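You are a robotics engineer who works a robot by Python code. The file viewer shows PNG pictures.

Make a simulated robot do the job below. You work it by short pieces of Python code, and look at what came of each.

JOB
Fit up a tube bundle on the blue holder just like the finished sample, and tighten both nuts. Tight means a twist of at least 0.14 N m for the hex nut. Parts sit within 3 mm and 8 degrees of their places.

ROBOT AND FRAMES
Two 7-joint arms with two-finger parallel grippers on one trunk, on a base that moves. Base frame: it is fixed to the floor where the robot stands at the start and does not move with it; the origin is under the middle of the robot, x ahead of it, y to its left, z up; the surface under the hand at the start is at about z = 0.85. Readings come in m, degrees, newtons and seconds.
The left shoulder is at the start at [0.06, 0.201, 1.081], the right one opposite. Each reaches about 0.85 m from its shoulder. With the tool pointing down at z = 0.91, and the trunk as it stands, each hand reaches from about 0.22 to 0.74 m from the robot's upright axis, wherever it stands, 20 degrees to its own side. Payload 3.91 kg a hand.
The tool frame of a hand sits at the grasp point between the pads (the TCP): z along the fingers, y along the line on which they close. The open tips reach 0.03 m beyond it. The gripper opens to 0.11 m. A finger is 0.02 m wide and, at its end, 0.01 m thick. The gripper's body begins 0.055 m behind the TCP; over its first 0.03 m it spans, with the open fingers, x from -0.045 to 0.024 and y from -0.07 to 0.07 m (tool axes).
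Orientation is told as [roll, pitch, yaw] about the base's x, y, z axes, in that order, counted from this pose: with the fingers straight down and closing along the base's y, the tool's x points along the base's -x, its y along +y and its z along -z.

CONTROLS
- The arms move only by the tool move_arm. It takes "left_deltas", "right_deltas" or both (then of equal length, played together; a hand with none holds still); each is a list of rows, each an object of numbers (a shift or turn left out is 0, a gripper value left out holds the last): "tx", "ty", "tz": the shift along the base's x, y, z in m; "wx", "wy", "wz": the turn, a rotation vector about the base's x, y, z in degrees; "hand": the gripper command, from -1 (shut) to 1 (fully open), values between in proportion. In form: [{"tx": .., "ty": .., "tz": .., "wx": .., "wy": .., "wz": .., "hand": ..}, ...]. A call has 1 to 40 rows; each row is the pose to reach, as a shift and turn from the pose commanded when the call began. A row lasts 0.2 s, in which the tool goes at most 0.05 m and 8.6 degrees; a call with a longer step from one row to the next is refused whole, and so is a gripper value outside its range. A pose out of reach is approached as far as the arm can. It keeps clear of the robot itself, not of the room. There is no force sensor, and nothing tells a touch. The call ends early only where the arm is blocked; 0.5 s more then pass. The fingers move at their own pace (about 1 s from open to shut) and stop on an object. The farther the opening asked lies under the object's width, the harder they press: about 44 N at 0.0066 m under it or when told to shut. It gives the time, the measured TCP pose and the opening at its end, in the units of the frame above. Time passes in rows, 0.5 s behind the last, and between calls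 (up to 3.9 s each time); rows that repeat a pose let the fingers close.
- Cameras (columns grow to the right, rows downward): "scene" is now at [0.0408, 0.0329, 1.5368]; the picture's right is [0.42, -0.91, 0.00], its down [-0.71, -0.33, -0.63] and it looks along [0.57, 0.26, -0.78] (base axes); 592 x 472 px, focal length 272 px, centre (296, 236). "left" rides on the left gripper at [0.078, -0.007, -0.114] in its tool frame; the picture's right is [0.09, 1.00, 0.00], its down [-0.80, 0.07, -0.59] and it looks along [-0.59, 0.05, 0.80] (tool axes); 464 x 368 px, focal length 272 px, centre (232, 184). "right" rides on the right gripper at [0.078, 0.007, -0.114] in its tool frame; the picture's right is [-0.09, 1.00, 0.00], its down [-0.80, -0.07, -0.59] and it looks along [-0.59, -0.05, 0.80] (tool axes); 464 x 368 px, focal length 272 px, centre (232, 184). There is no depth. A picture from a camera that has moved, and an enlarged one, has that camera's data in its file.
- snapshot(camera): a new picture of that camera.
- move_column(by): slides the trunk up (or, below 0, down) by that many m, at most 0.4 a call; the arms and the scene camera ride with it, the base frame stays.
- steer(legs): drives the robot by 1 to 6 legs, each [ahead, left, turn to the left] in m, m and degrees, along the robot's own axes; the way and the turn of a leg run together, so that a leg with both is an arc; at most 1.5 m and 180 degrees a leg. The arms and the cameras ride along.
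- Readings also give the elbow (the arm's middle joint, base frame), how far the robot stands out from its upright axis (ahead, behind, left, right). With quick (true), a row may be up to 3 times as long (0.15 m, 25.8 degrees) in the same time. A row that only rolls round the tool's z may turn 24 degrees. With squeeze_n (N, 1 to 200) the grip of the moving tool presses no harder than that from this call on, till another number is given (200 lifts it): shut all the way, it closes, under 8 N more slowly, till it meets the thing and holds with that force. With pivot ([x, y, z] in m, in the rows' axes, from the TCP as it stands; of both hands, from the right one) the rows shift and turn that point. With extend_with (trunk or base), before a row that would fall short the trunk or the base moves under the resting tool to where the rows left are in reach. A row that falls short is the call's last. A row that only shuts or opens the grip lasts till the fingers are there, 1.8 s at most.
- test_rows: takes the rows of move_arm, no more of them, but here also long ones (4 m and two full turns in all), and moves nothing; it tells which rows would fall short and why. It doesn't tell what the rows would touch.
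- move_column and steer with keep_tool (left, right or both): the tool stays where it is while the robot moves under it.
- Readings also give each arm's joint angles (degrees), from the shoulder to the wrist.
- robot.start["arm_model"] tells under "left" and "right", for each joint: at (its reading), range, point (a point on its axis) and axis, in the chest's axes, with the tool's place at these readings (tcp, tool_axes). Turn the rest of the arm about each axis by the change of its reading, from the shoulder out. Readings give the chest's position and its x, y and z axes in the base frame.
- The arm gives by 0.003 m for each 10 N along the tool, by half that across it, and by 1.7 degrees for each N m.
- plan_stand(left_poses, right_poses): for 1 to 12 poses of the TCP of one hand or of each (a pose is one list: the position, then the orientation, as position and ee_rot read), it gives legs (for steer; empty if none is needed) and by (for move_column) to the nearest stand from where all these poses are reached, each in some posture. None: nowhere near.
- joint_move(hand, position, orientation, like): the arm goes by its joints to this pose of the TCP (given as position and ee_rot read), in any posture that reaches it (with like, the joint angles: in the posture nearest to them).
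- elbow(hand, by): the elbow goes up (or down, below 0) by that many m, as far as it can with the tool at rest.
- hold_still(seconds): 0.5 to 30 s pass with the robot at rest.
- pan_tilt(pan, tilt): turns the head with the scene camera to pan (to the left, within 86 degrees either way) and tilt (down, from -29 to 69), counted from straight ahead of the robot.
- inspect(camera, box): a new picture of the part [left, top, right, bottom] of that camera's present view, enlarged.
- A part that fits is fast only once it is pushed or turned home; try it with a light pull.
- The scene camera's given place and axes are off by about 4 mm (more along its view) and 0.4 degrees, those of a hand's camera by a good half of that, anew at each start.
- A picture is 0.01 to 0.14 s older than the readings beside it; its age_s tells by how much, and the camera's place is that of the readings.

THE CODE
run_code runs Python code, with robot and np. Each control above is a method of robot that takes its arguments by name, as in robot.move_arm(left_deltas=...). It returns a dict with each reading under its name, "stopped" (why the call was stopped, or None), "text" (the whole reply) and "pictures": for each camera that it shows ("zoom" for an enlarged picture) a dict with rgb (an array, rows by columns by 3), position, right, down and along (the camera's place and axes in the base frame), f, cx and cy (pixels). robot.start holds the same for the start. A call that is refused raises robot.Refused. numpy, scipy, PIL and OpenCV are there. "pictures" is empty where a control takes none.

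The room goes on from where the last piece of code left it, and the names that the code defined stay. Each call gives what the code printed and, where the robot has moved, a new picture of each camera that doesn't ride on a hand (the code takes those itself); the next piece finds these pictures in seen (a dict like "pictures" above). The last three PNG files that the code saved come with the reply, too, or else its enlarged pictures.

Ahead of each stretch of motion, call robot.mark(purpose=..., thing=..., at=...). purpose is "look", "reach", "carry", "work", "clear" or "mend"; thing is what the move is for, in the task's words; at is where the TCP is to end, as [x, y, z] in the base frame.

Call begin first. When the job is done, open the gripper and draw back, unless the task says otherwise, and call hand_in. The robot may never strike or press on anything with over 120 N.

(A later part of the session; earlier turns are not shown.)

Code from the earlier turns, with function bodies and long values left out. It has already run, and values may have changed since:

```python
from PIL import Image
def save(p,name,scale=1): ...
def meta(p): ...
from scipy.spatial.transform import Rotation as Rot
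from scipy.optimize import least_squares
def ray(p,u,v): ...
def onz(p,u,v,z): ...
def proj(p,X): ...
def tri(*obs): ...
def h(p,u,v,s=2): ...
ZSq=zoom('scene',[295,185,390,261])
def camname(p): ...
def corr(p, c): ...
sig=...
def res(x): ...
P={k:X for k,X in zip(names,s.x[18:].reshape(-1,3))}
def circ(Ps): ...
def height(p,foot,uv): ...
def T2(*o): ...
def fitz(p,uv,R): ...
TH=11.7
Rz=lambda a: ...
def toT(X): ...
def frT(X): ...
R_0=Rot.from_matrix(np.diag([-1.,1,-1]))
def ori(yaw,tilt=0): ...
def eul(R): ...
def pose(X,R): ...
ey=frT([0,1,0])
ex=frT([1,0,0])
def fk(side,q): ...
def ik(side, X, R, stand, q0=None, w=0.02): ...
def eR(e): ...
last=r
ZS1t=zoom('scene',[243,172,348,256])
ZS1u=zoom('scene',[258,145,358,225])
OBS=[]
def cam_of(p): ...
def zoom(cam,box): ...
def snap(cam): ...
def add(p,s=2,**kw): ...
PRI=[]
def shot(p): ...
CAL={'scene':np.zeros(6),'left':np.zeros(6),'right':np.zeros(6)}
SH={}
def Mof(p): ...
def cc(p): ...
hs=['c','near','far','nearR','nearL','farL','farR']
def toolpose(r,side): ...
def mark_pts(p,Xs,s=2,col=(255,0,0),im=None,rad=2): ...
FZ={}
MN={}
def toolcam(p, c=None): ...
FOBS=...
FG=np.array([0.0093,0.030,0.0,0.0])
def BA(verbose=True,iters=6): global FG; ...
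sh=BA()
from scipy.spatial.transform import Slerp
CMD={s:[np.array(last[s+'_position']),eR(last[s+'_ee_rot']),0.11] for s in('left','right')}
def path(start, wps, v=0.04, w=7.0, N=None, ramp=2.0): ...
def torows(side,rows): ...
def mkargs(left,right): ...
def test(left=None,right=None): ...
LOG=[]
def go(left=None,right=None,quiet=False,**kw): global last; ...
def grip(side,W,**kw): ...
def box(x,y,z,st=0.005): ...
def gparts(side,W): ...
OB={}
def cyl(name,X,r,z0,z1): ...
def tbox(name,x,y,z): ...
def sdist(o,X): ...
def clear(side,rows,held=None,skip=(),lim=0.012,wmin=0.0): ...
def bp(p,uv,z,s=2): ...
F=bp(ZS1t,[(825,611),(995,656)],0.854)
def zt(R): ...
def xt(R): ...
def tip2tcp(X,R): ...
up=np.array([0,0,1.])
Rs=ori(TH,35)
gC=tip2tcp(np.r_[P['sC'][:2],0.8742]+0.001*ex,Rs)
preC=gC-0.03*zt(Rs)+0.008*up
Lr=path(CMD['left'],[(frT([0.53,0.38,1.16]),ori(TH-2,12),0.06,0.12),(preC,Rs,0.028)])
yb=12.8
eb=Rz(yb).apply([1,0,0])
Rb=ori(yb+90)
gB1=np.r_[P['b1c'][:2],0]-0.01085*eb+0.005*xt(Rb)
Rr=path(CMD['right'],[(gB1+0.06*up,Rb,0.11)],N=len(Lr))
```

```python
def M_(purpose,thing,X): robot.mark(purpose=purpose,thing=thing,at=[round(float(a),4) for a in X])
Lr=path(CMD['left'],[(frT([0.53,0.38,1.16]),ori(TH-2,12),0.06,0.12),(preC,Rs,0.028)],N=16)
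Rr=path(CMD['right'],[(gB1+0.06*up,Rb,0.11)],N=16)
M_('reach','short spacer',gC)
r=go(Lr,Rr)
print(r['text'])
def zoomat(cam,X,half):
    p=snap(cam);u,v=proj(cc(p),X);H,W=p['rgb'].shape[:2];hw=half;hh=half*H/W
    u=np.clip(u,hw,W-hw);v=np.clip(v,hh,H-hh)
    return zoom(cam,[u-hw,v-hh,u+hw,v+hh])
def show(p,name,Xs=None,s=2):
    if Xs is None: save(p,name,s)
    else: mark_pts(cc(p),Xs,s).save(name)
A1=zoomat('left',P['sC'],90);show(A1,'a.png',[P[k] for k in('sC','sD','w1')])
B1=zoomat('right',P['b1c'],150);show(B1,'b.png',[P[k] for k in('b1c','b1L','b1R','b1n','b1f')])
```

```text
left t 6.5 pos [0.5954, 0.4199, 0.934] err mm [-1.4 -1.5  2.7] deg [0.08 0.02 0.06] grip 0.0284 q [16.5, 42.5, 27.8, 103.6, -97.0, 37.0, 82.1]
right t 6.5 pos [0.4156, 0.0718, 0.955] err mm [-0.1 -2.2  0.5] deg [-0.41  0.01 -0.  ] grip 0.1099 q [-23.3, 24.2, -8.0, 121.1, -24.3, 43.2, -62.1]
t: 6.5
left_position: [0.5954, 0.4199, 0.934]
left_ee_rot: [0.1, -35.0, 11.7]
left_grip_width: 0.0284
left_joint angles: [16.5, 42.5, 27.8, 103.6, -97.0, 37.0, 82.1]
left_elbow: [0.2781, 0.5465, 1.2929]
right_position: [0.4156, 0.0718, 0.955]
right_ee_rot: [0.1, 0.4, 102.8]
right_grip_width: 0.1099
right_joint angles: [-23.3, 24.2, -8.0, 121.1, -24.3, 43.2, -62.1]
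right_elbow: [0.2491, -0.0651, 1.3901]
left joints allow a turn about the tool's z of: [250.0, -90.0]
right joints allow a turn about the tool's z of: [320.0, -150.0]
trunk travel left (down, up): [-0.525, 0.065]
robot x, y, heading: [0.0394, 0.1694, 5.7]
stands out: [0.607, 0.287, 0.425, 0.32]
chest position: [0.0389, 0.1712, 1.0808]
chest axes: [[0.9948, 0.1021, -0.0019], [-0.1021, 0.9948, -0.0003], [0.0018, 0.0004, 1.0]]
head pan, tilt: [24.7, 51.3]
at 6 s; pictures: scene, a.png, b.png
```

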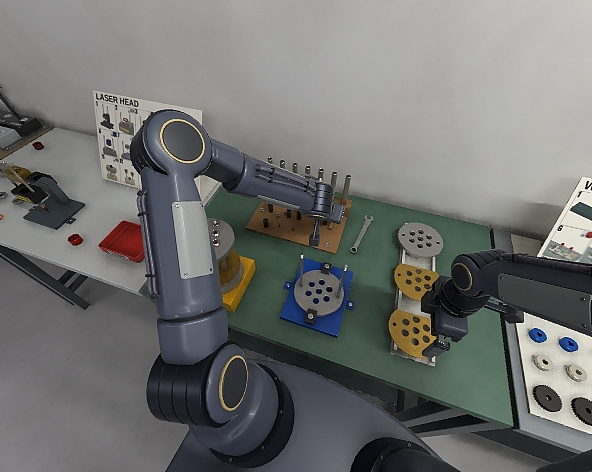

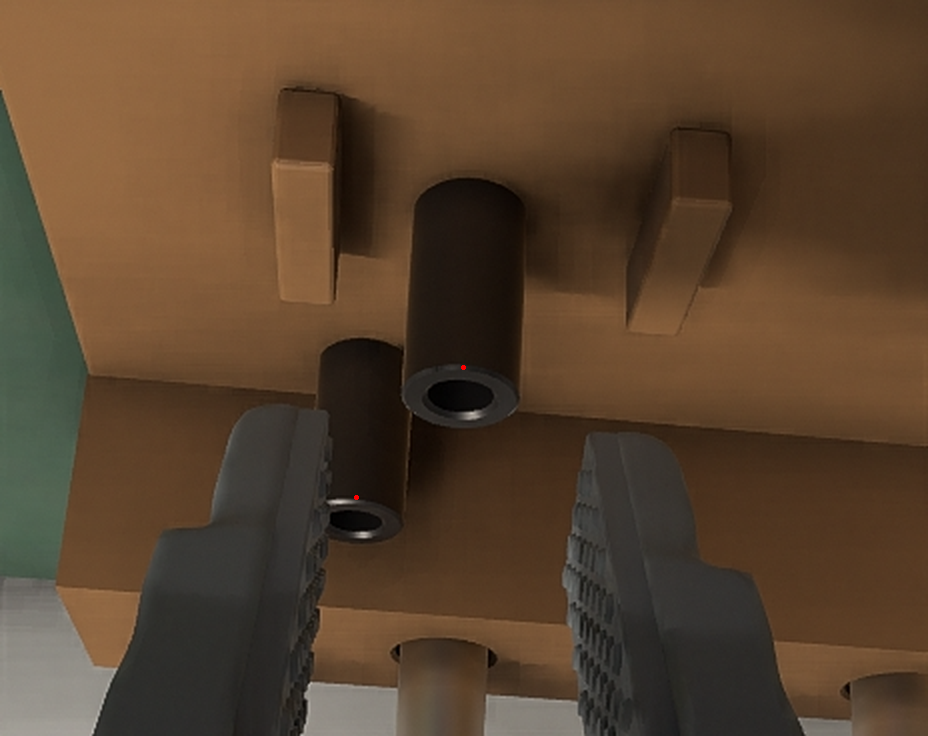

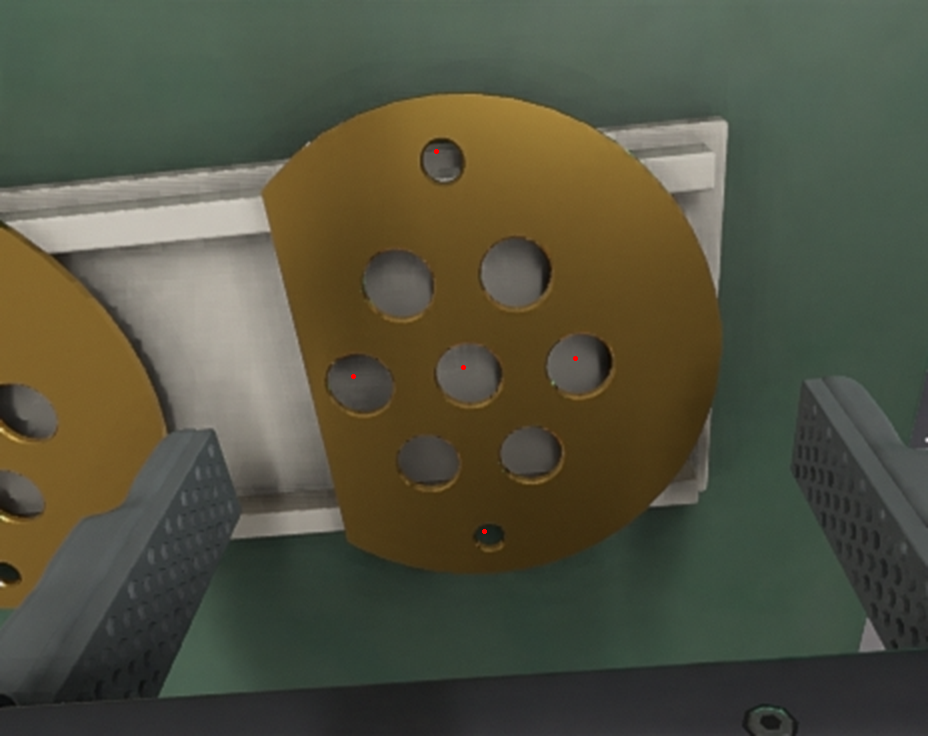

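```python
def tcp_from(p):
    t,M=MN[p['cam']];Rt=Mof(p)@M.T;return np.array(p['position'])-Rt@t,Rot.from_matrix(Rt)*R_0.inv()
for p,s in((A1,'left'),(B1,'right')):
    X,R=tcp_from(p);print(X,eul(R),(X-CMD[s][0])*1000,p['age_s'])
A1b=snap('left');print(tcp_from(A1b)[0],meta(A1b))
add(A1,sC=(461.5,396),sD=(355.5,519))
add(B1,b1c=(469,375),b1n=(580,366),b1f=(360.5,385),b1R=(442.5,161),b1L=(489,537))
sh=BA()
for k in sh: print(k[0],(SH[k]*1000).round(2))
for k in ('sC','sD','b1c','c','rodL','rodR','w1','t0'): print(k,P[k],toT(P[k])[:2])
S2=snap('scene');print(meta(S2))
ZS2q=zoom('scene',[375,212,465,284]);show(ZS2q,'a.png')
ZS2g=zoom('scene',[375,280,485,368]);show(ZS2g,'b.png',[P[k] for k in('b1c','b1L','b1R','b1n','b1f')]+[tcp_from(B1)[0]+(tcp_from(B1)[1]*R_0).apply([x,y,0.03]) for x in(-.0095,.0095) for y in(-.055,.055)])
```

```text
[0.5979 0.4203 0.9353] [  0.0342 -35.041   11.5913] [ 1.0953 -1.1319  3.9816] 0.03
[0.4155 0.0725 0.9551] [ -0.0006   0.3145 102.8672] [-0.2628 -1.5283  0.5754] 0.025
[0.5979 0.4203 0.9353] {'position': array([0.4727, 0.3875, 0.9843]), 'right': array([-0.2714,  0.9612, -0.0502]), 'down': array([0.295 , 0.1328, 0.9462]), 'along': array([ 0.9162,  0.2419, -0.3196]), 'f': 271.5, 'cx': 232.0, 'cy': 184.0, 'age_s': 0.03, 'cam': 'left', '_M': array([[-0.2714,  0.295 ,  0.9161],
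       [ 0.9612,  0.1328,  0.2419],
       [-0.0503,  0.9462, -0.3196]])}
rms 0.46 worst [('hexnear', 'scene', array([ 0.6, -1.9])), ('n2', 'right', array([ 0.2, -1.7])), ('hexnear', 'right', array([-0.1, -1.4]))] finger 1.0 [ 9.6  29.36  0.48  0.16]
scene [-3.03  1.66 10.58 -3.6  -0.78 -1.18] +- [0.68 0.77 0.69 1.13 1.1  1.01]
left [ 0.16  0.15 -2.62 -2.62  1.87  1.59] +- [0.21 0.37 0.52 1.13 1.07 0.75]
right [-0.25 -2.01 -1.79 -4.16 -0.07  2.14] +- [0.2  0.37 0.52 1.11 1.02 0.76]
left [-0.11 -0.63  0.19  0.83  0.67  0.83]
left [-0.03  0.13 -0.13 -0.76 -0.62  0.02]
left [ 0.12 -0.72 -0.2   0.79  0.11 -0.01]
right [-0.07  0.21  0.07 -1.18 -0.14  0.  ]
right [ 0.29  0.64 -0.59 -0.46  0.4   0.84]
right [-0.4  -0.04 -0.22  0.05 -0.53 -0.12]
scene [-0.11  0.15  0.04  0.04 -0.01 -0.28]
scene [ 0.03 -0.11  0.07 -0.26 -0.04  0.21]
sC [0.628  0.4278 0.8882] [0.7017 0.2916]
sD [0.671  0.4225 0.8881] [0.7427 0.2776]
b1c [0.4244 0.0817 0.8723] [ 0.4321 -0.006 ]
c [0.3957 0.3299 0.876 ] [0.4543 0.2428]
rodL [0.3858 0.3788 1.0263] [0.4546 0.2927]
rodR [0.4058 0.2809 1.0263] [0.4543 0.1928]
w1 [0.556  0.3816 0.8595] [0.6218 0.2609]
t0 [0.6596 0.6514 1.0083] [0.778  0.5041]
{'position': array([0.0768, 0.2074, 1.5368]), 'right': array([ 0.5083, -0.8612, -0.0005]), 'down': array([-0.6728, -0.3968, -0.6244]), 'along': array([ 0.5375,  0.3178, -0.7811]), 'f': 272.3, 'cx': 296.0, 'cy': 236.0, 'age_s': 0.027, 'cam': 'scene'}
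at 6 s; pictures: a.png, b.png
```

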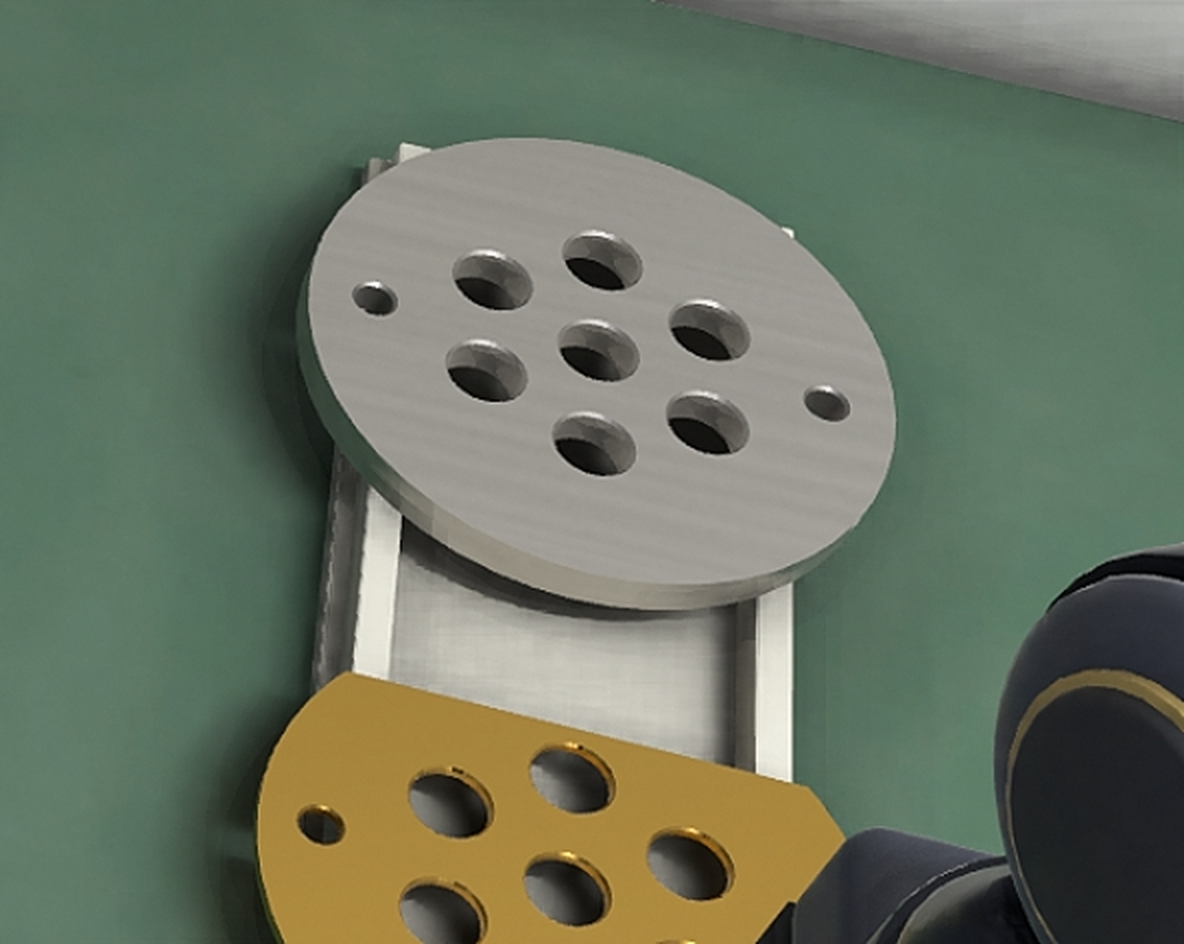

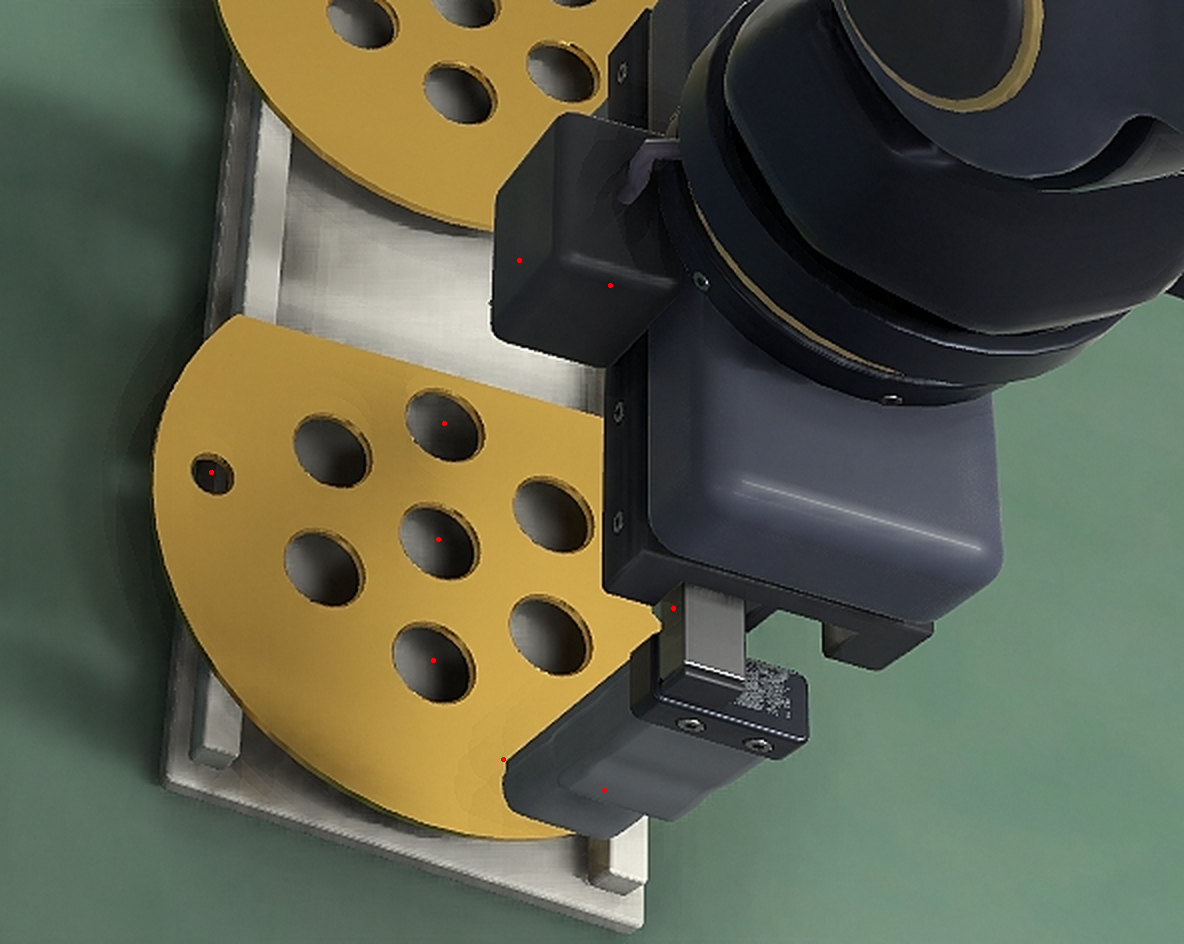

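```python
rr=robot.snapshot(camera='left');print(rr.keys(),rr['text'])
u,v=proj(toolcam(A1),[0,0,0.03])
FZ['left',2]=zoom('left',[u-40,v-34,u+40,v+30]);save(FZ['left',2],'a.png',2)
ZS2h=zoom('scene',[268,248,372,331]);show(ZS2h,'b.png',[P[k] for k in hs+['rodL','rodR','scrL','scrR','hexfar','hexnear']])
```

```text
dict_keys(['stopped', 'text', 'taken', 'pictures']) taken
at 6 s; pictures: a.png, b.png
```

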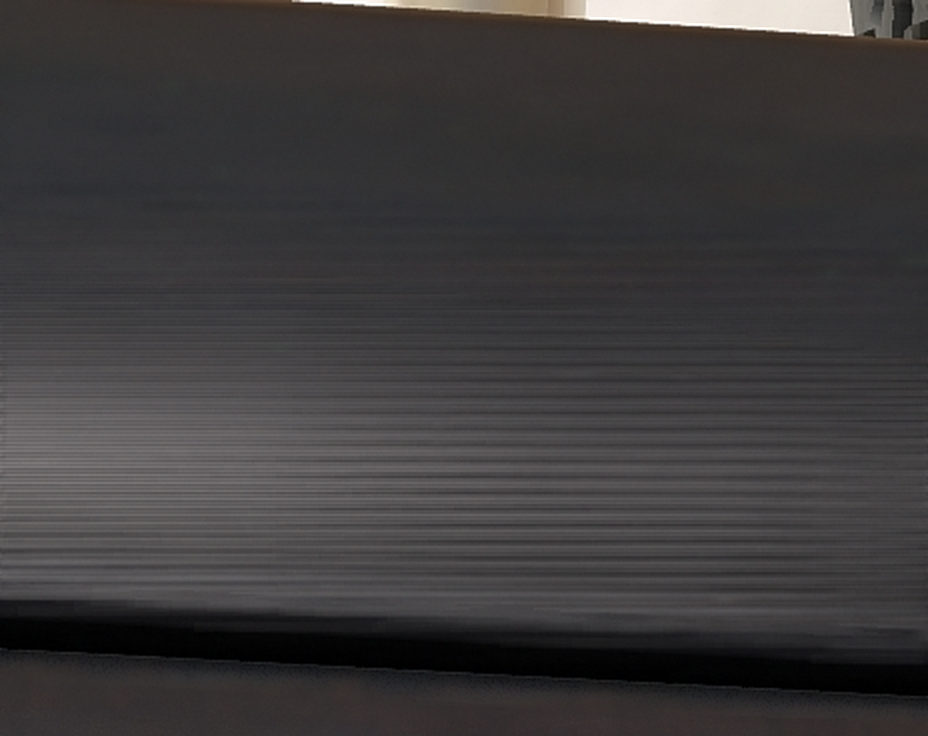

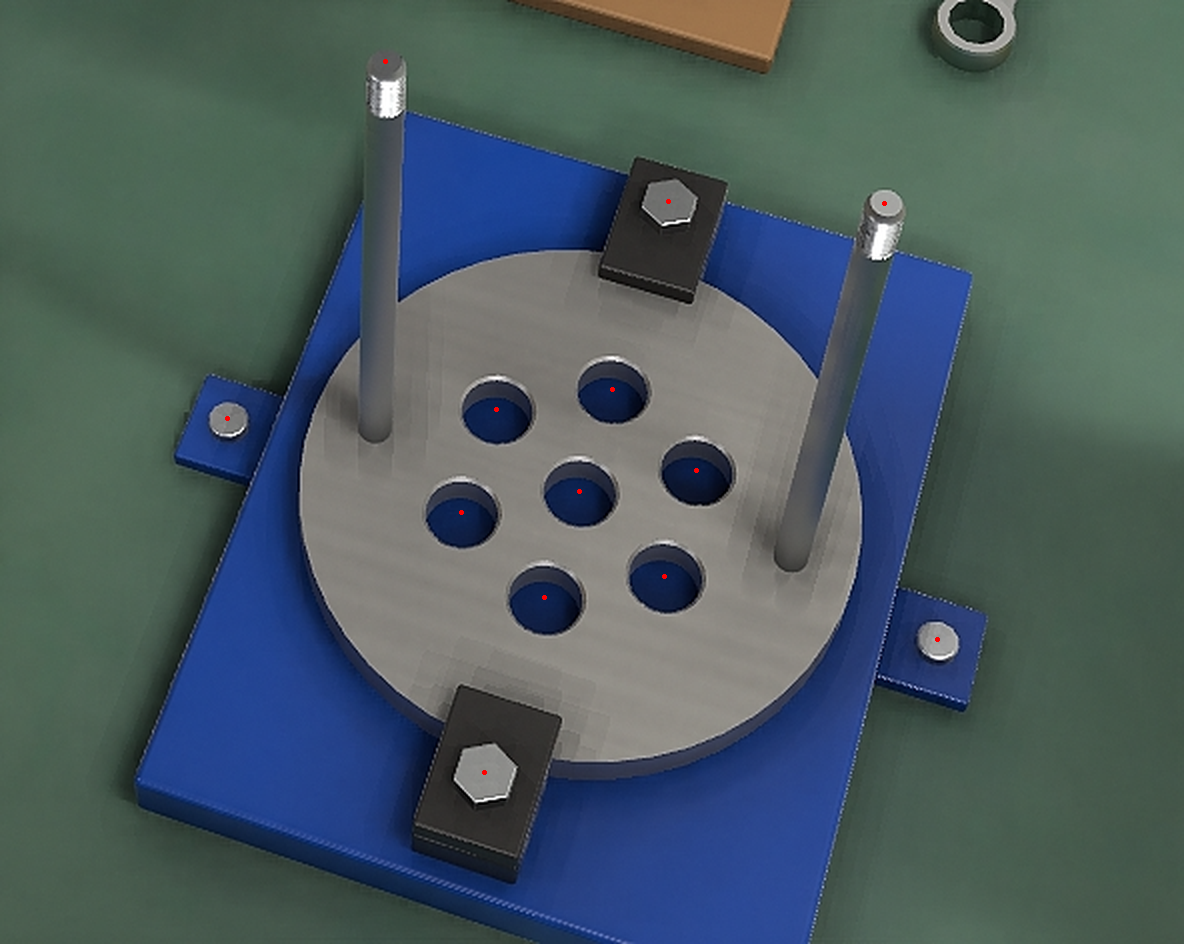

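```python
u,v=proj(toolcam(A1b),[0,0,0.03])
FZ['left',2]=zoom('left',[u-40,v-34,u+40,v+30]);save(FZ['left',2],'a.png',2)
```

```text
at 6 s; pictures: a.png
```

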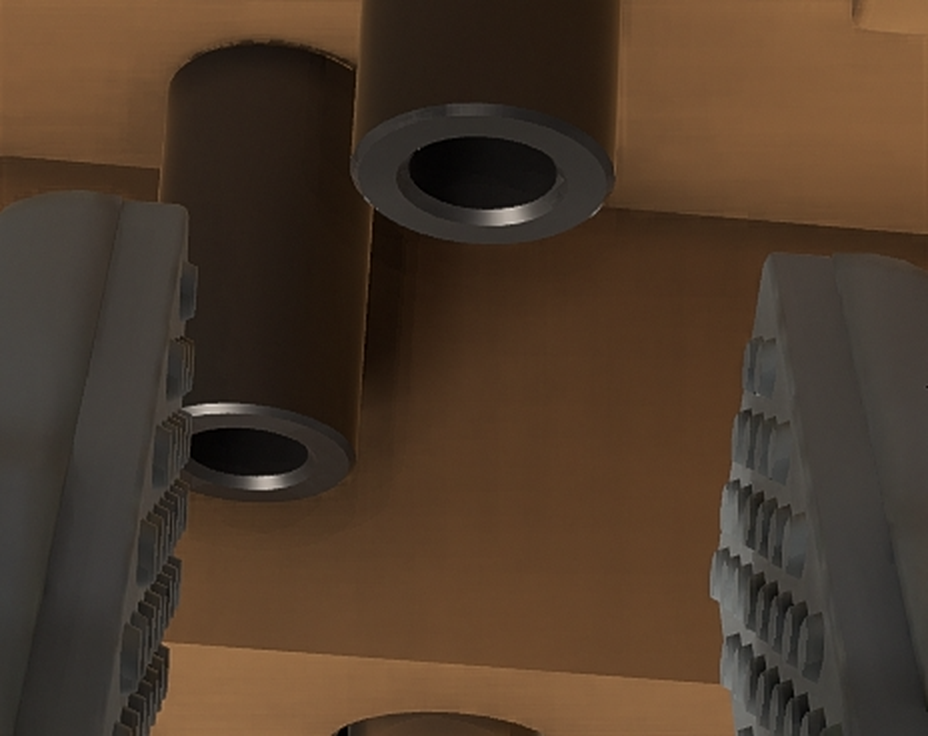

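```python
import inspect as _i
FOBS+= [('left',FZ['left',2],1,-1,0.0283,188,205),('left',FZ['left',2],1,1,0.0283,766,252)]
FPRI=[np.array([.0095,.0297,0.0006,0]),np.array([.001,.0006,.0005,.0002])]
SS=np.array([.0004]*3+[.001]*3)
def BA(verbose=True,iters=5):
    global FG
    cnt={}
    for k,p,u,v in OBS: cnt.setdefault(k,set()).add(shot(p))
    obs=[o for o in OBS if len(cnt[o[0]])>1]
    nm=sorted({o[0] for o in obs});sh=sorted({shot(o[1]) for o in obs});cams=['scene','left','right']
    iN=np.array([nm.index(o[0]) for o in obs]);iS=np.array([sh.index(shot(o[1])) for o in obs]);iC=np.array([cams.index(o[1]['cam']) for o in obs])
    pos=np.array([o[1]['position'] for o in obs]);M=np.array([Mof(o[1]) for o in obs]);f=np.array([o[1]['f'] for o in obs])
    uv=np.array([[o[2]-o[1]['cx'],o[3]-o[1]['cy']] for o in obs])
    X0=np.array([P[k] if k in P else tri(*[(p,u,v) for kk,p,u,v in obs if kk==k])[0] for k in nm])
    dist=np.linalg.norm(X0[iN]-pos,axis=1);sg=np.hypot(0.45,f*0.00008/dist)[:,None]
    nS=len(sh)
    fC=np.array([cams.index(o[0]) for o in FOBS]);fpos=np.array([MN[o[0]][0] for o in FOBS]);fM=np.array([MN[o[0]][1] for o in FOBS]);ff=np.array([o[1]['f'] for o in FOBS])
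    fs=np.array([o[2:5] for o in FOBS]);fuv=np.array([[o[5]/2-o[1]['cx'],o[6]/2-o[1]['cy']] for o in FOBS])
    def pr(X,pos,M,c,f):
        d=np.einsum('nji,nj->ni',M,X-pos)-c[:,:3];d=Rot.from_rotvec(c[:,3:]).inv().apply(d);return f[:,None]*d[:,:2]/d[:,2:]
    def res(x):
        C=x[:18].reshape(3,6);g=x[18:22];S=x[22:22+6*nS].reshape(-1,6);X=x[22+6*nS:].reshape(-1,3)
        r=(pr(X[iN],pos,M,C[iC]+S[iS],f)-uv)/sg
        FX=np.c_[fs[:,0]*g[0]+g[3],fs[:,1]*(fs[:,2]/2+g[2]),np.full(len(fs),g[1])]
        rf=(pr(FX,fpos,fM,C[fC],ff)-fuv)/1.2
        D=dict(zip(nm,X))
        return np.concatenate([r.ravel(),rf.ravel(),(g-FPRI[0])/FPRI[1],(C/sig).ravel(),(S/SS).ravel()]+[np.atleast_1d(h_(D)) for h_ in PRI])
    x=np.r_[np.concatenate([CAL[c] for c in cams]),FG,np.concatenate([SH.get(s,np.zeros(6)) for s in sh]),X0.ravel()]
    for it in range(iters):
        r0=res(x);J=np.array([(res(x+1e-6*e)-r0)/1e-6 for e in np.eye(len(x))]).T
        w=np.ones(len(r0))
        if it>1: w[:2*len(obs)]=(1+(r0[:2*len(obs)]/2)**2)**-0.25
        H=(J*w[:,None]).T@(J*w[:,None]);x=x-np.linalg.solve(H,J.T@(w*w*r0))
    r0=res(x)
    for i,c in enumerate(cams): CAL[c]=x[6*i:6*i+6]
    FG=x[18:22]
    for i,k in enumerate(sh): SH[k]=x[22+6*i:28+6*i]
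    for k,X in zip(nm,x[22+6*nS:].reshape(-1,3)): P[k]=X
    r=r0[:2*len(obs)].reshape(-1,2)
    if verbose:
        print('rms',np.sqrt((r**2).mean()).round(2),'worst',[(obs[i][0],obs[i][1]['cam'],r[i].round(1)) for i in np.argsort(-np.abs(r).max(1))[:3]],'finger',np.abs(r0[2*len(obs):2*len(obs)+2*len(FOBS)]).max().round(1),(FG*1000).round(2))
        sd=np.sqrt(np.diag(np.linalg.inv(H)))*1000
        for i,c in enumerate(cams): print(c,(CAL[c]*1000).round(2),'+-',sd[6*i:6*i+6].round(2))
    return sh
add(ZS2h,c=(580.5,491.5),near=(546.5,598),far=(613.5,389.5),rodL=(386,63),rodR=(884.5,203.5),scrR=(938,639.5),scrL=(228,419),hexfar=(669.5,202),hexnear=(485.5,772.5))
add(ZS2g,b1c=(439.5,541),b1L=(212.5,473.5),b1n=(433.5,662),b1f=(445,425))
add(ZS2q,tsc=(599,349.5),tsL=(374.5,297.5),tsR=(827,402.5),b2L=(321.5,823.5),b2c=(567,887.5))
add(ZSq,tsL=(489,226),tsc=(674.5,255))
sh=BA()
for k in sh: print(k[0],(SH[k]*1000).round(2))
for k in ('sC','sD','b1c','c','rodL','rodR','w1','t0','tsc','tsL','scrL','lA'): print(k,P[k],toT(P[k])[:2])
```

```text
rms 0.45 worst [('hexnear', 'scene', array([ 0.7, -2. ])), ('n2', 'right', array([ 0.2, -1.8])), ('hexnear', 'right', array([-0.2, -1.3]))] finger 1.0 [ 9.63 29.16  0.73  0.08]
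scene [-2.97  1.19  9.73 -3.86 -0.94 -1.32] +- [0.6  0.73 0.63 1.04 0.99 0.91]
left [ 0.21  0.42 -3.47 -2.62  1.78  1.49] +- [0.19 0.4  0.5  1.13 1.04 0.74]
right [-0.2  -1.75 -2.61 -4.16 -0.27  2.1 ] +- [0.2  0.39 0.48 1.1  1.01 0.75]
left [-0.11 -0.64  0.24  0.81  0.61  0.9 ]
left [ 0.01  0.11 -0.11 -0.69 -0.41 -0.14]
left [ 0.13 -0.56 -0.15  0.61  0.14 -0.01]
right [-0.15  0.22  0.09 -1.21 -0.28  0.  ]
right [ 0.26  0.66 -0.53 -0.46  0.34  0.78]
right [-0.24 -0.02 -0.16  0.02 -0.32 -0.07]
scene [-0.13  0.16  0.05  0.03  0.16 -0.16]
scene [-0.02 -0.08  0.11 -0.22  0.04  0.26]
scene [ 0.07 -0.05 -0.06 -0.05 -0.26 -0.19]
sC [0.628  0.4279 0.8886] [0.7018 0.2916]
sD [0.6711 0.4225 0.8884] [0.7428 0.2777]
b1c [0.4242 0.0816 0.873 ] [ 0.4319 -0.0061]
c [0.3955 0.3298 0.8765] [0.4542 0.2428]
rodL [0.3856 0.3788 1.027 ] [0.4544 0.2927]
rodR [0.4056 0.2809 1.027 ] [0.4542 0.1928]
w1 [0.556  0.3816 0.8599] [0.6218 0.2609]
t0 [0.6598 0.6516 1.0086] [0.7782 0.5043]
tsc [0.7038 0.1468 0.8806] [0.719  0.0011]
tsL [0.6929 0.1958 0.8807] [0.7182 0.0512]
scrL [0.3781 0.4152 0.8585] [0.4545 0.3299]
lA [0.5862 0.6112 0.9179] [0.698  0.4796]
at 6 s; pictures: none, as the robot has not moved
```

```python
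ZT=0.8585
def scene_model():
    OB.clear()
    tbox('table',(0.304,0.9),(-0.3,0.8),(0.8,ZT-0.004));tbox('wall',(0.876,1.0),(-1,1.5),(0.8,2));tbox('tray',(0.596,0.80),(0.23,0.53),(0.85,ZT));tbox('block',(0.7555,0.80),(0.228,0.53),(0.85,ZT+0.041))
    cyl('sample',[0.293,0.573],0.066,0.9,1.065);tbox('sbase',(0.33,0.476),(0.43,0.575),(0.85,0.904));tbox('holder',(0.36,0.55),(0.17,0.315),(0.85,0.867));cyl('sheet0',P['c'],0.065,0.86,P['c'][2])
    cyl('clampf',P['hexfar'],0.018,0.86,0.888);cyl('clampn',P['hexnear'],0.018,0.86,0.888)
    for k in('rodL','rodR'): cyl(k,P[k],0.004,0.87,P[k][2])
    for k in('sA','sB','sC','sD','lA','lB'): cyl(k,P[k],0.008,ZT,P[k][2])
    for k in('n1','n2'): cyl(k,P[k],0.0075,ZT,ZT+0.007)
    for i in range(7): cyl('t%d'%i,P['t%d'%i],0.008,0.86,P['t0'][2])
    for i,(x,y) in enumerate([(.642,.4302),(.642,.3802),(.642,.4802),(.697,.4299)]): cyl('peg%d'%i,frT([x,y,0]),0.0035,ZT,ZT+0.016)
    tbox('blkL',(0.6815,0.7125),(0.316,0.3235),(ZT,ZT+0.012));tbox('blkR',(0.6815,0.7125),(0.266,0.2735),(ZT,ZT+0.012));tbox('rack',(0.367,0.79),(-0.057,0.047),(0.85,0.86))
scene_model()
OFF={'left':np.zeros(3),'right':np.zeros(3)}
def meas(side,p=None):
    p=snap(side) if p is None else p
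    q=corr(p,SH.get(shot(p),np.zeros(6)));q.pop('_M',None);return tcp_from(q)
def rebase(side,p=None,gain=1.0):
    X,R=meas(side,p);e=X-CMD[side][0];a=np.degrees((R*CMD[side][1].inv()).as_rotvec())
    OFF[side]+=gain*e;CMD[side][0]=CMD[side][0]+gain*e
    print(side,'settled err',(e*1000).round(1),'deg',a.round(2),'total',(OFF[side]*1000).round(1))
rebase('left',A1b);rebase('right',B1)
gC=tip2tcp(P['sC']+[0,0,-0.0098]+0.001*ex,Rs)
Lr=path(CMD['left'],[(gC,Rs,0.028)],v=0.015)
clear('left',Lr)
M_('reach','short spacer',gC)
go(Lr);rebase('left')
A2=zoomat('left',P['sC']-0.01*up,70);show(A2,'a.png',[P[k] for k in('sC','sD')])
```

```text
left settled err [ 0.7 -1.1  3.4] deg [ 0.03 -0.   -0.08] total [ 0.7 -1.1  3.4]
right settled err [ 0.  -1.6  0.7] deg [-0.31 -0.09  0.06] total [ 0.  -1.6  0.7]
left 5 rows; near: {('fingers', 'sC'): (np.float64(5.8), 4), ('fingers', 'blkL'): (np.float64(2.6), 5), ('fingers', 'blkR'): (np.float64(2.5), 5)}
left t 7.7 pos [0.6107, 0.4251, 0.9013] err mm [-1.5  0.5 -2. ] deg [0.08 0.02 0.06] grip 0.0284 q [16.4, 48.0, 25.6, 100.3, -102.1, 35.7, 85.1]
left settled err [-1.  -0.6 -0.9] deg [ 0.07 -0.11 -0.07] total [-0.3 -1.8  2.5]
at 8 s; pictures: scene, a.png
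```

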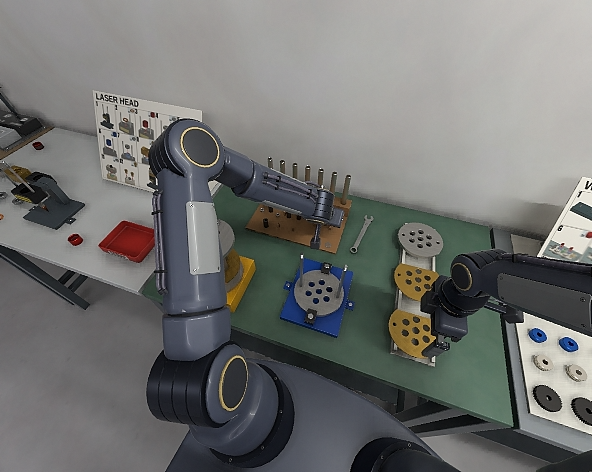

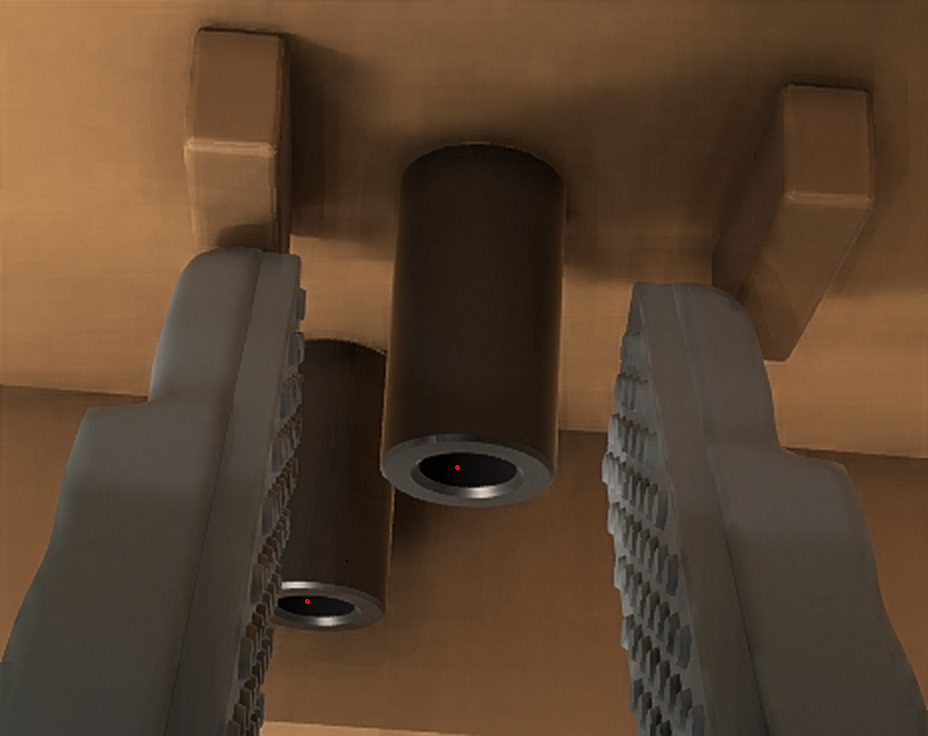

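```python
import time
add(A2,sC=(469,470),sD=(315,605))
X=CMD['left'][0]+0.0012*ey
go([(X,Rs,0.022),(X,Rs,0.0),(X,Rs,0.0)])
def heldcyl(R,Xtcp,top,L,r=0.008):
    a=np.linspace(0,6.283,16);Q=np.vstack([top+np.c_[r*np.cos(a),r*np.sin(a),np.full(16,-z)] for z in np.linspace(0,L,max(3,int(L/0.006)))])
    return (R*R_0).inv().apply(Q-Xtcp)
HT=(Rs*R_0).inv().apply(P['sC']-CMD['left'][0]);HT[1]=0;print('top of spacer in tool',HT)
def tcp_for(top,R): return np.array(top)-(R*R_0).apply(HT)
Rp=ori(TH-15,35)
hov=tcp_for(P['rodR']+(0.030+0.005)*up,Rp)
X0=CMD['left'][0]
Lr=path(CMD['left'],[(X0+0.04*up,Rs,0,0.02,0.025),(X0+0.17*up-0.05*ex,ori(TH-4,35),0,0.08),(hov+0.02*up+0.02*ex,Rp,0,0.03),(hov,Rp,0,0,0.015)])
held=heldcyl(Rs,X0,P['sC'],0.03)
clear('left',Lr,held,skip=('sC',),wmin=0.016)
seat=tcp_for(np.r_[P['rodR'][:2],P['c'][2]+0.030],Rp)
dn=path((hov,Rp,0),[(seat,Rp,0)])
clear('left',Lr+dn,None,skip=('sC',),wmin=0.016,lim=0.02)
test(Lr+dn)
A3=zoomat('left',P['sC']-0.01*up,70);show(A3,'a.png')
```

```text
left t 8.6 pos [0.6099, 0.4248, 0.9007] err mm [-1.  -0.3 -1.7] deg [-0.02  0.1  -0.1 ] grip 0.0147 q [16.6, 47.9, 25.5, 100.4, -102.2, 35.5, 85.1]
top of spacer in tool [-0.0063  0.      0.0213]
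left 14 rows; near: {('fingers', 'blkL'): (np.float64(7.3), 1), ('fingers', 'blkR'): (np.float64(4.7), 1), ('held', 'table'): (np.float64(7.1), 1), ('held', 'tray'): (np.float64(3.1), 1), ('held', 'blkR'): (np.float64(10.2), 1), ('held', 'rodR'): (np.float64(6.0), 14)}
left 20 rows; near: {('fingers', 'tray'): (np.float64(16.6), 1), ('fingers', 'blkL'): (np.float64(7.3), 1), ('fingers', 'blkR'): (np.float64(4.7), 1), ('fingers', 'rodR'): (np.float64(4.0), 16), ('body', 'rodR'): (np.float64(8.2), 19), ('fingers', 'sheet0'): (np.float64(13.5), 20)}
every row is in reach
at 9 s; pictures: scene, a.png
```

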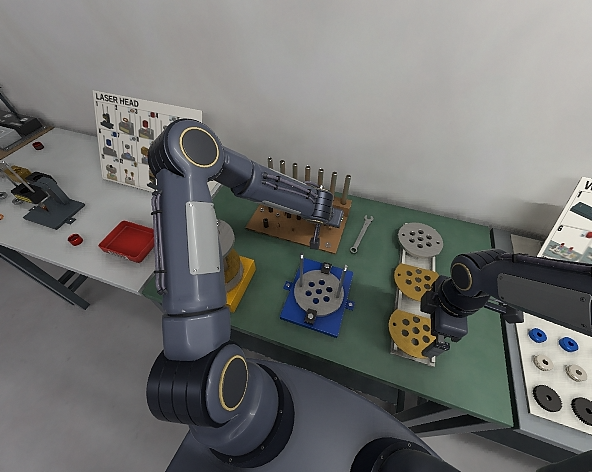

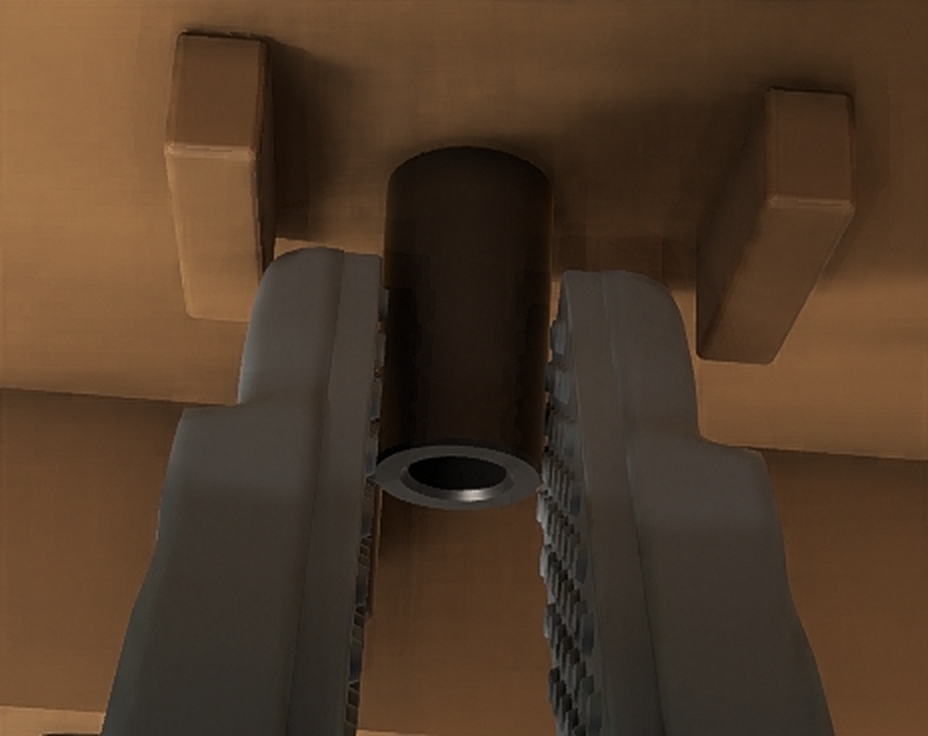

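```python
from scipy.ndimage import map_coordinates, gaussian_filter
def edges(p,uv,nrm,k=6,sg=1.0):
    im=p.get('_g')
    if im is None: im=p['_g']=np.stack([gaussian_filter(np.sqrt(p['rgb'][...,c].astype(float)+8),sg) for c in range(3)])
    s=np.arange(-k,k+0.01,0.25);Q=uv[:,None,:]+s[None,:,None]*nrm[:,None,:]-0.5
    tg=np.c_[-nrm[:,1],nrm[:,0]]
    V=sum(np.stack([map_coordinates(im[c],[(Q+o*tg[:,None,:])[...,1],(Q+o*tg[:,None,:])[...,0]],order=1,mode='nearest') for c in range(3)]) for o in(-1,0,1))/3
    G=np.sqrt((np.gradient(V,axis=2)**2).sum(0))*np.exp(-(s/k)**2*0.7)
    i=G.argmax(1);i=np.clip(i,2,len(s)-3);n=np.arange(len(uv));a,b,c=G[n,i-2],G[n,i],G[n,i+2]
    off=s[i]+0.5*np.clip(0.5*(a-c)/(a-2*b+c-1e-9),-1,1)
    H,W=im.shape[1:];ok=(uv[:,0]>3)&(uv[:,0]<W-3)&(uv[:,1]>3)&(uv[:,1]<H-3)
    return uv+off[:,None]*nrm,b*ok
def fitcurves(views,model,x0,sx,ks=(8,5,3,2),name=None):
    # views: list of (picture, camera dict); model(x,i,cam)-> list of polylines (3D); x0, sx: start and prior spread
    x=np.array(x0,float);x0=x.copy();sx=np.array(sx,float)
    for k in ks:
        E=[]
        for i,(p,c) in enumerate(views):
            cv=[proj(c,C) for C in model(x,i,c)];t=np.vstack([np.gradient(u,axis=0) for u in cv]);uv=np.vstack(cv)
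            n=np.c_[-t[:,1],t[:,0]];n/=np.linalg.norm(n,axis=1)[:,None];e,w=edges(p,uv,n,k);E.append((e,n,np.clip(w/np.median(w[w>0]),0,1)))
        def f(z):
            xx=x0+z*sx
            return np.r_[np.concatenate([((np.vstack([proj(c,C) for C in model(xx,i,c)])-E[i][0])*E[i][1]).sum(1)*E[i][2] for i,(p,c) in enumerate(views)])/0.5,z*2]
        s=least_squares(f,(x-x0)/sx,loss='cauchy',f_scale=max(1.5,k/2));x=x0+s.x*sx
    sd=np.sqrt(np.diag(np.linalg.inv(s.jac.T@s.jac)))*sx*2
    if name:
        ims=[]
        for i,(p,c) in enumerate(views):
            im=mark_pts(c,np.vstack(model(x,i,c)),2,rad=1);ims.append(im.resize((int(im.width*736/im.height),736)))
        Image.fromarray(np.hstack([np.array(m) for m in ims])).save(name)
    return x,sd,float(np.median(np.abs(s.fun[:-len(x)]))*0.5)
def basis(a,toward):
    e1=toward-a*np.dot(toward,a);e1/=np.linalg.norm(e1);return e1,np.cross(a,e1)
def arc(C,a,r,cam,d0=0,d1=360,n=40):
    e1,e2=basis(a,np.array(cam['position'])-C);t=np.radians(np.linspace(d0,d1,n));return C+r*(np.cos(t)[:,None]*e1+np.sin(t)[:,None]*e2)
def sides(C,a,r,cam,s0,s1,n=12):
    v=np.array(cam['position'])-C;e1,e2=basis(a,v);c=r/np.dot(v,e1);s=np.linspace(s0,s1,n)[:,None]
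    return [C+a*s+r*(c*e1+sg_*np.sqrt(1-c*c)*e2) for sg_ in(1,-1)]
def spacer_model(L,tilt0,s_hi):
    def m(x,i,c):
        T=x[:3];a=Rot.from_euler('yx',[x[3],x[4]],degrees=True).apply([0,0,-1.])  # axis upward, in the tool frame
        return [arc(T,a,0.0076,c,125,235,14),arc(T,a,0.00515,c,0,360,30),arc(T-a*(L-0.0004),a,0.008,c,-70,70,20)]+sides(T,a,0.008,c,-L+0.002,-s_hi)
    return m
print((Rs*R_0).inv().apply(up),Rot.from_euler('yx',[35,0],degrees=True).apply([0,0,-1.]))
m=spacer_model(0.03,35,0.017)
print(fitcurves([(A2,toolcam(A2))],m,[-0.0063,0.0012,0.0213,35,0],[.003,.003,.003,4,2],name='a.png'))
print(fitcurves([(A3,toolcam(A3))],m,[-0.0063,0.0,0.0213,35,0],[.003,.003,.003,4,2],name='b.png'))
```

```text
[-0.5736  0.     -0.8192] [-0.5736  0.     -0.8192]
(array([-0.0108,  0.0019,  0.0285, 40.6715,  0.9904]), array([0.0003, 0.0002, 0.0005, 0.5642, 0.6366]), 0.24953786134197942)
(array([-0.0093,  0.0008,  0.0252, 34.2682,  2.5442]), array([0.0003, 0.0001, 0.0005, 0.4885, 0.4206]), 0.16470697552266572)
at 9 s; pictures: a.png, b.png
```

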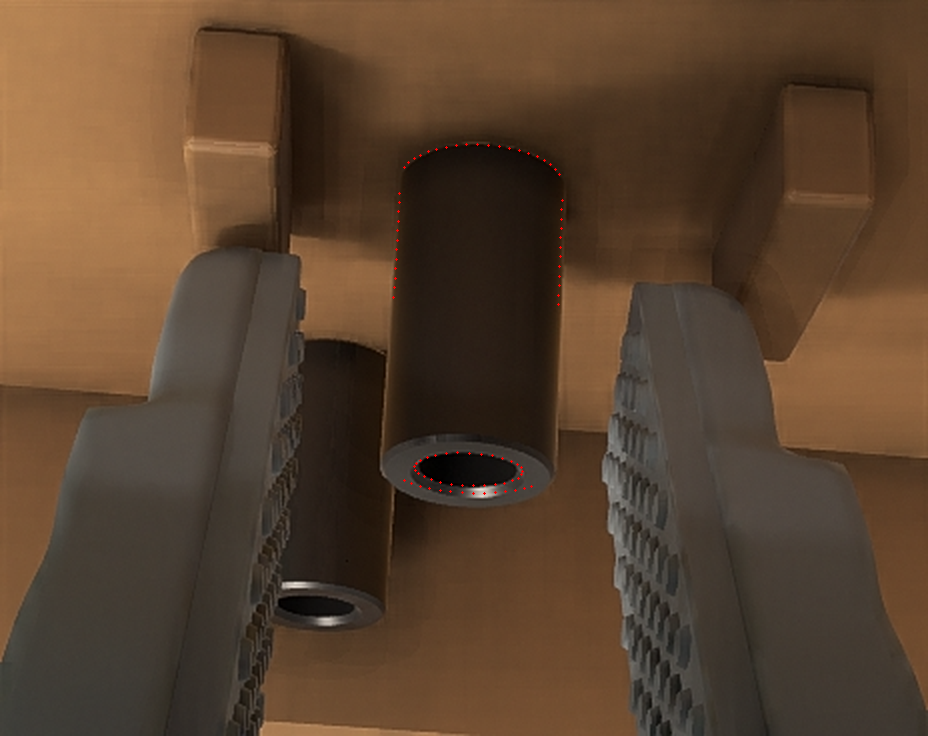

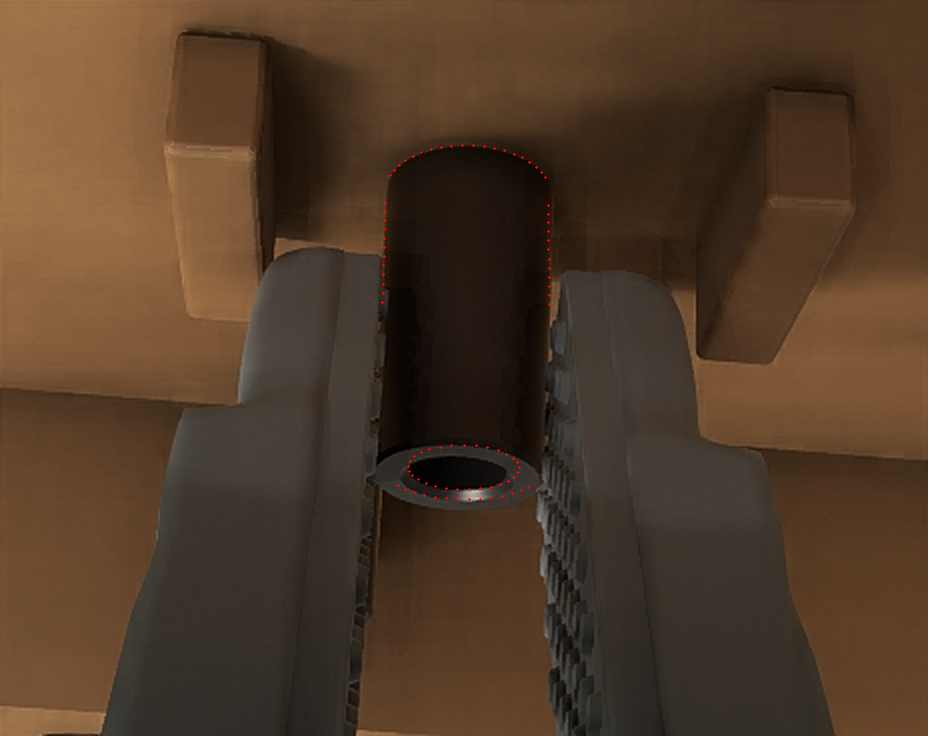

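```python
M_('carry','short spacer',seat)
go(Lr);rebase('left')
H1=zoomat('left',P['rodR']+0.012*up,60);show(H1,'a.png',[P['rodR']])
H1w=snap('left');show(H1w,'b.png',[P[k] for k in hs+['rodL','rodR','hexfar','w1','sD','sA','sB','lA','lB','t6','t3']])
```

```text
left t 11.9 pos [0.387, 0.2822, 1.0772] err mm [-1.3  0.3  1.4] deg [-0.24  0.11 -0.37] grip 0.0148 q [7.2, 5.1, 50.1, 131.6, -59.4, 42.1, 71.5]
left settled err [-0.7 -0.8 -0.2] deg [-0.27  0.06 -0.19] total [-1.  -2.5  2.3]
at 12 s; pictures: scene, a.png, b.png
```

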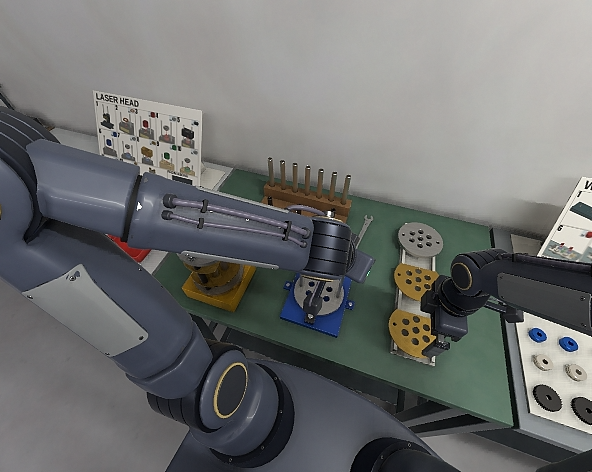

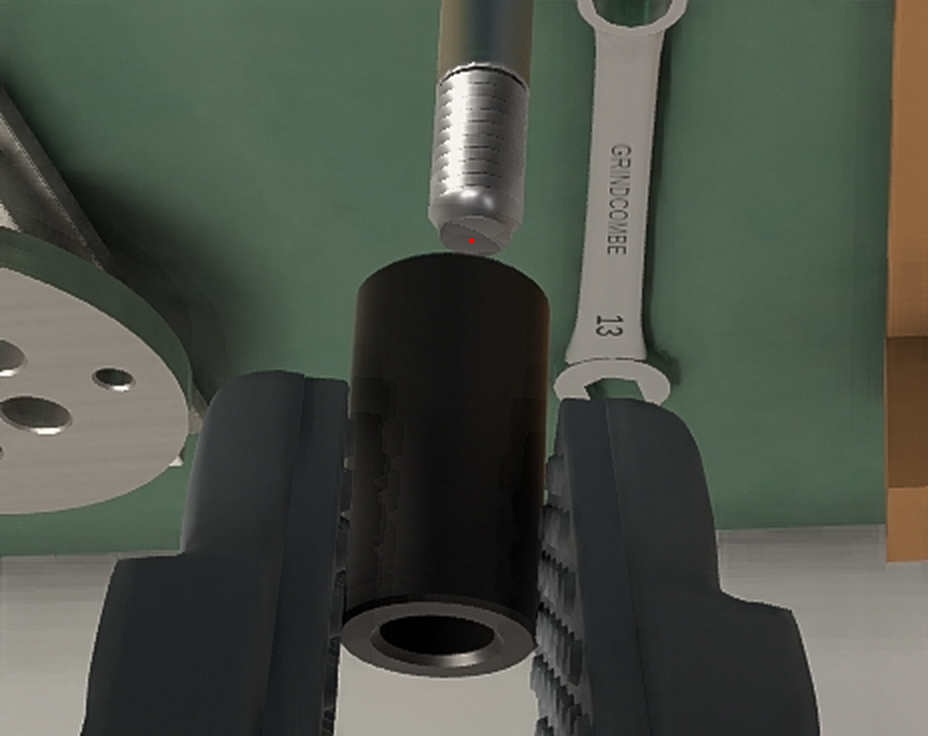

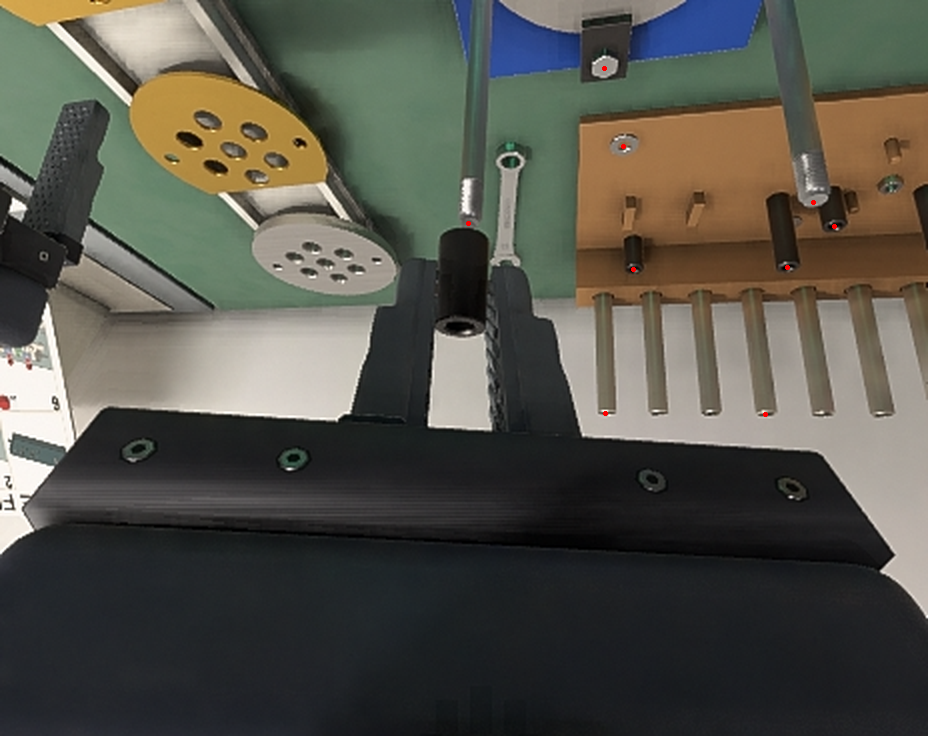

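```python
H1b=zoom('left',[285,15,464,160]);show(H1b,'a.png')
H1c=zoom('left',[55,25,215,152]);show(H1c,'b.png')
```

```text
at 12 s; pictures: a.png, b.png
```

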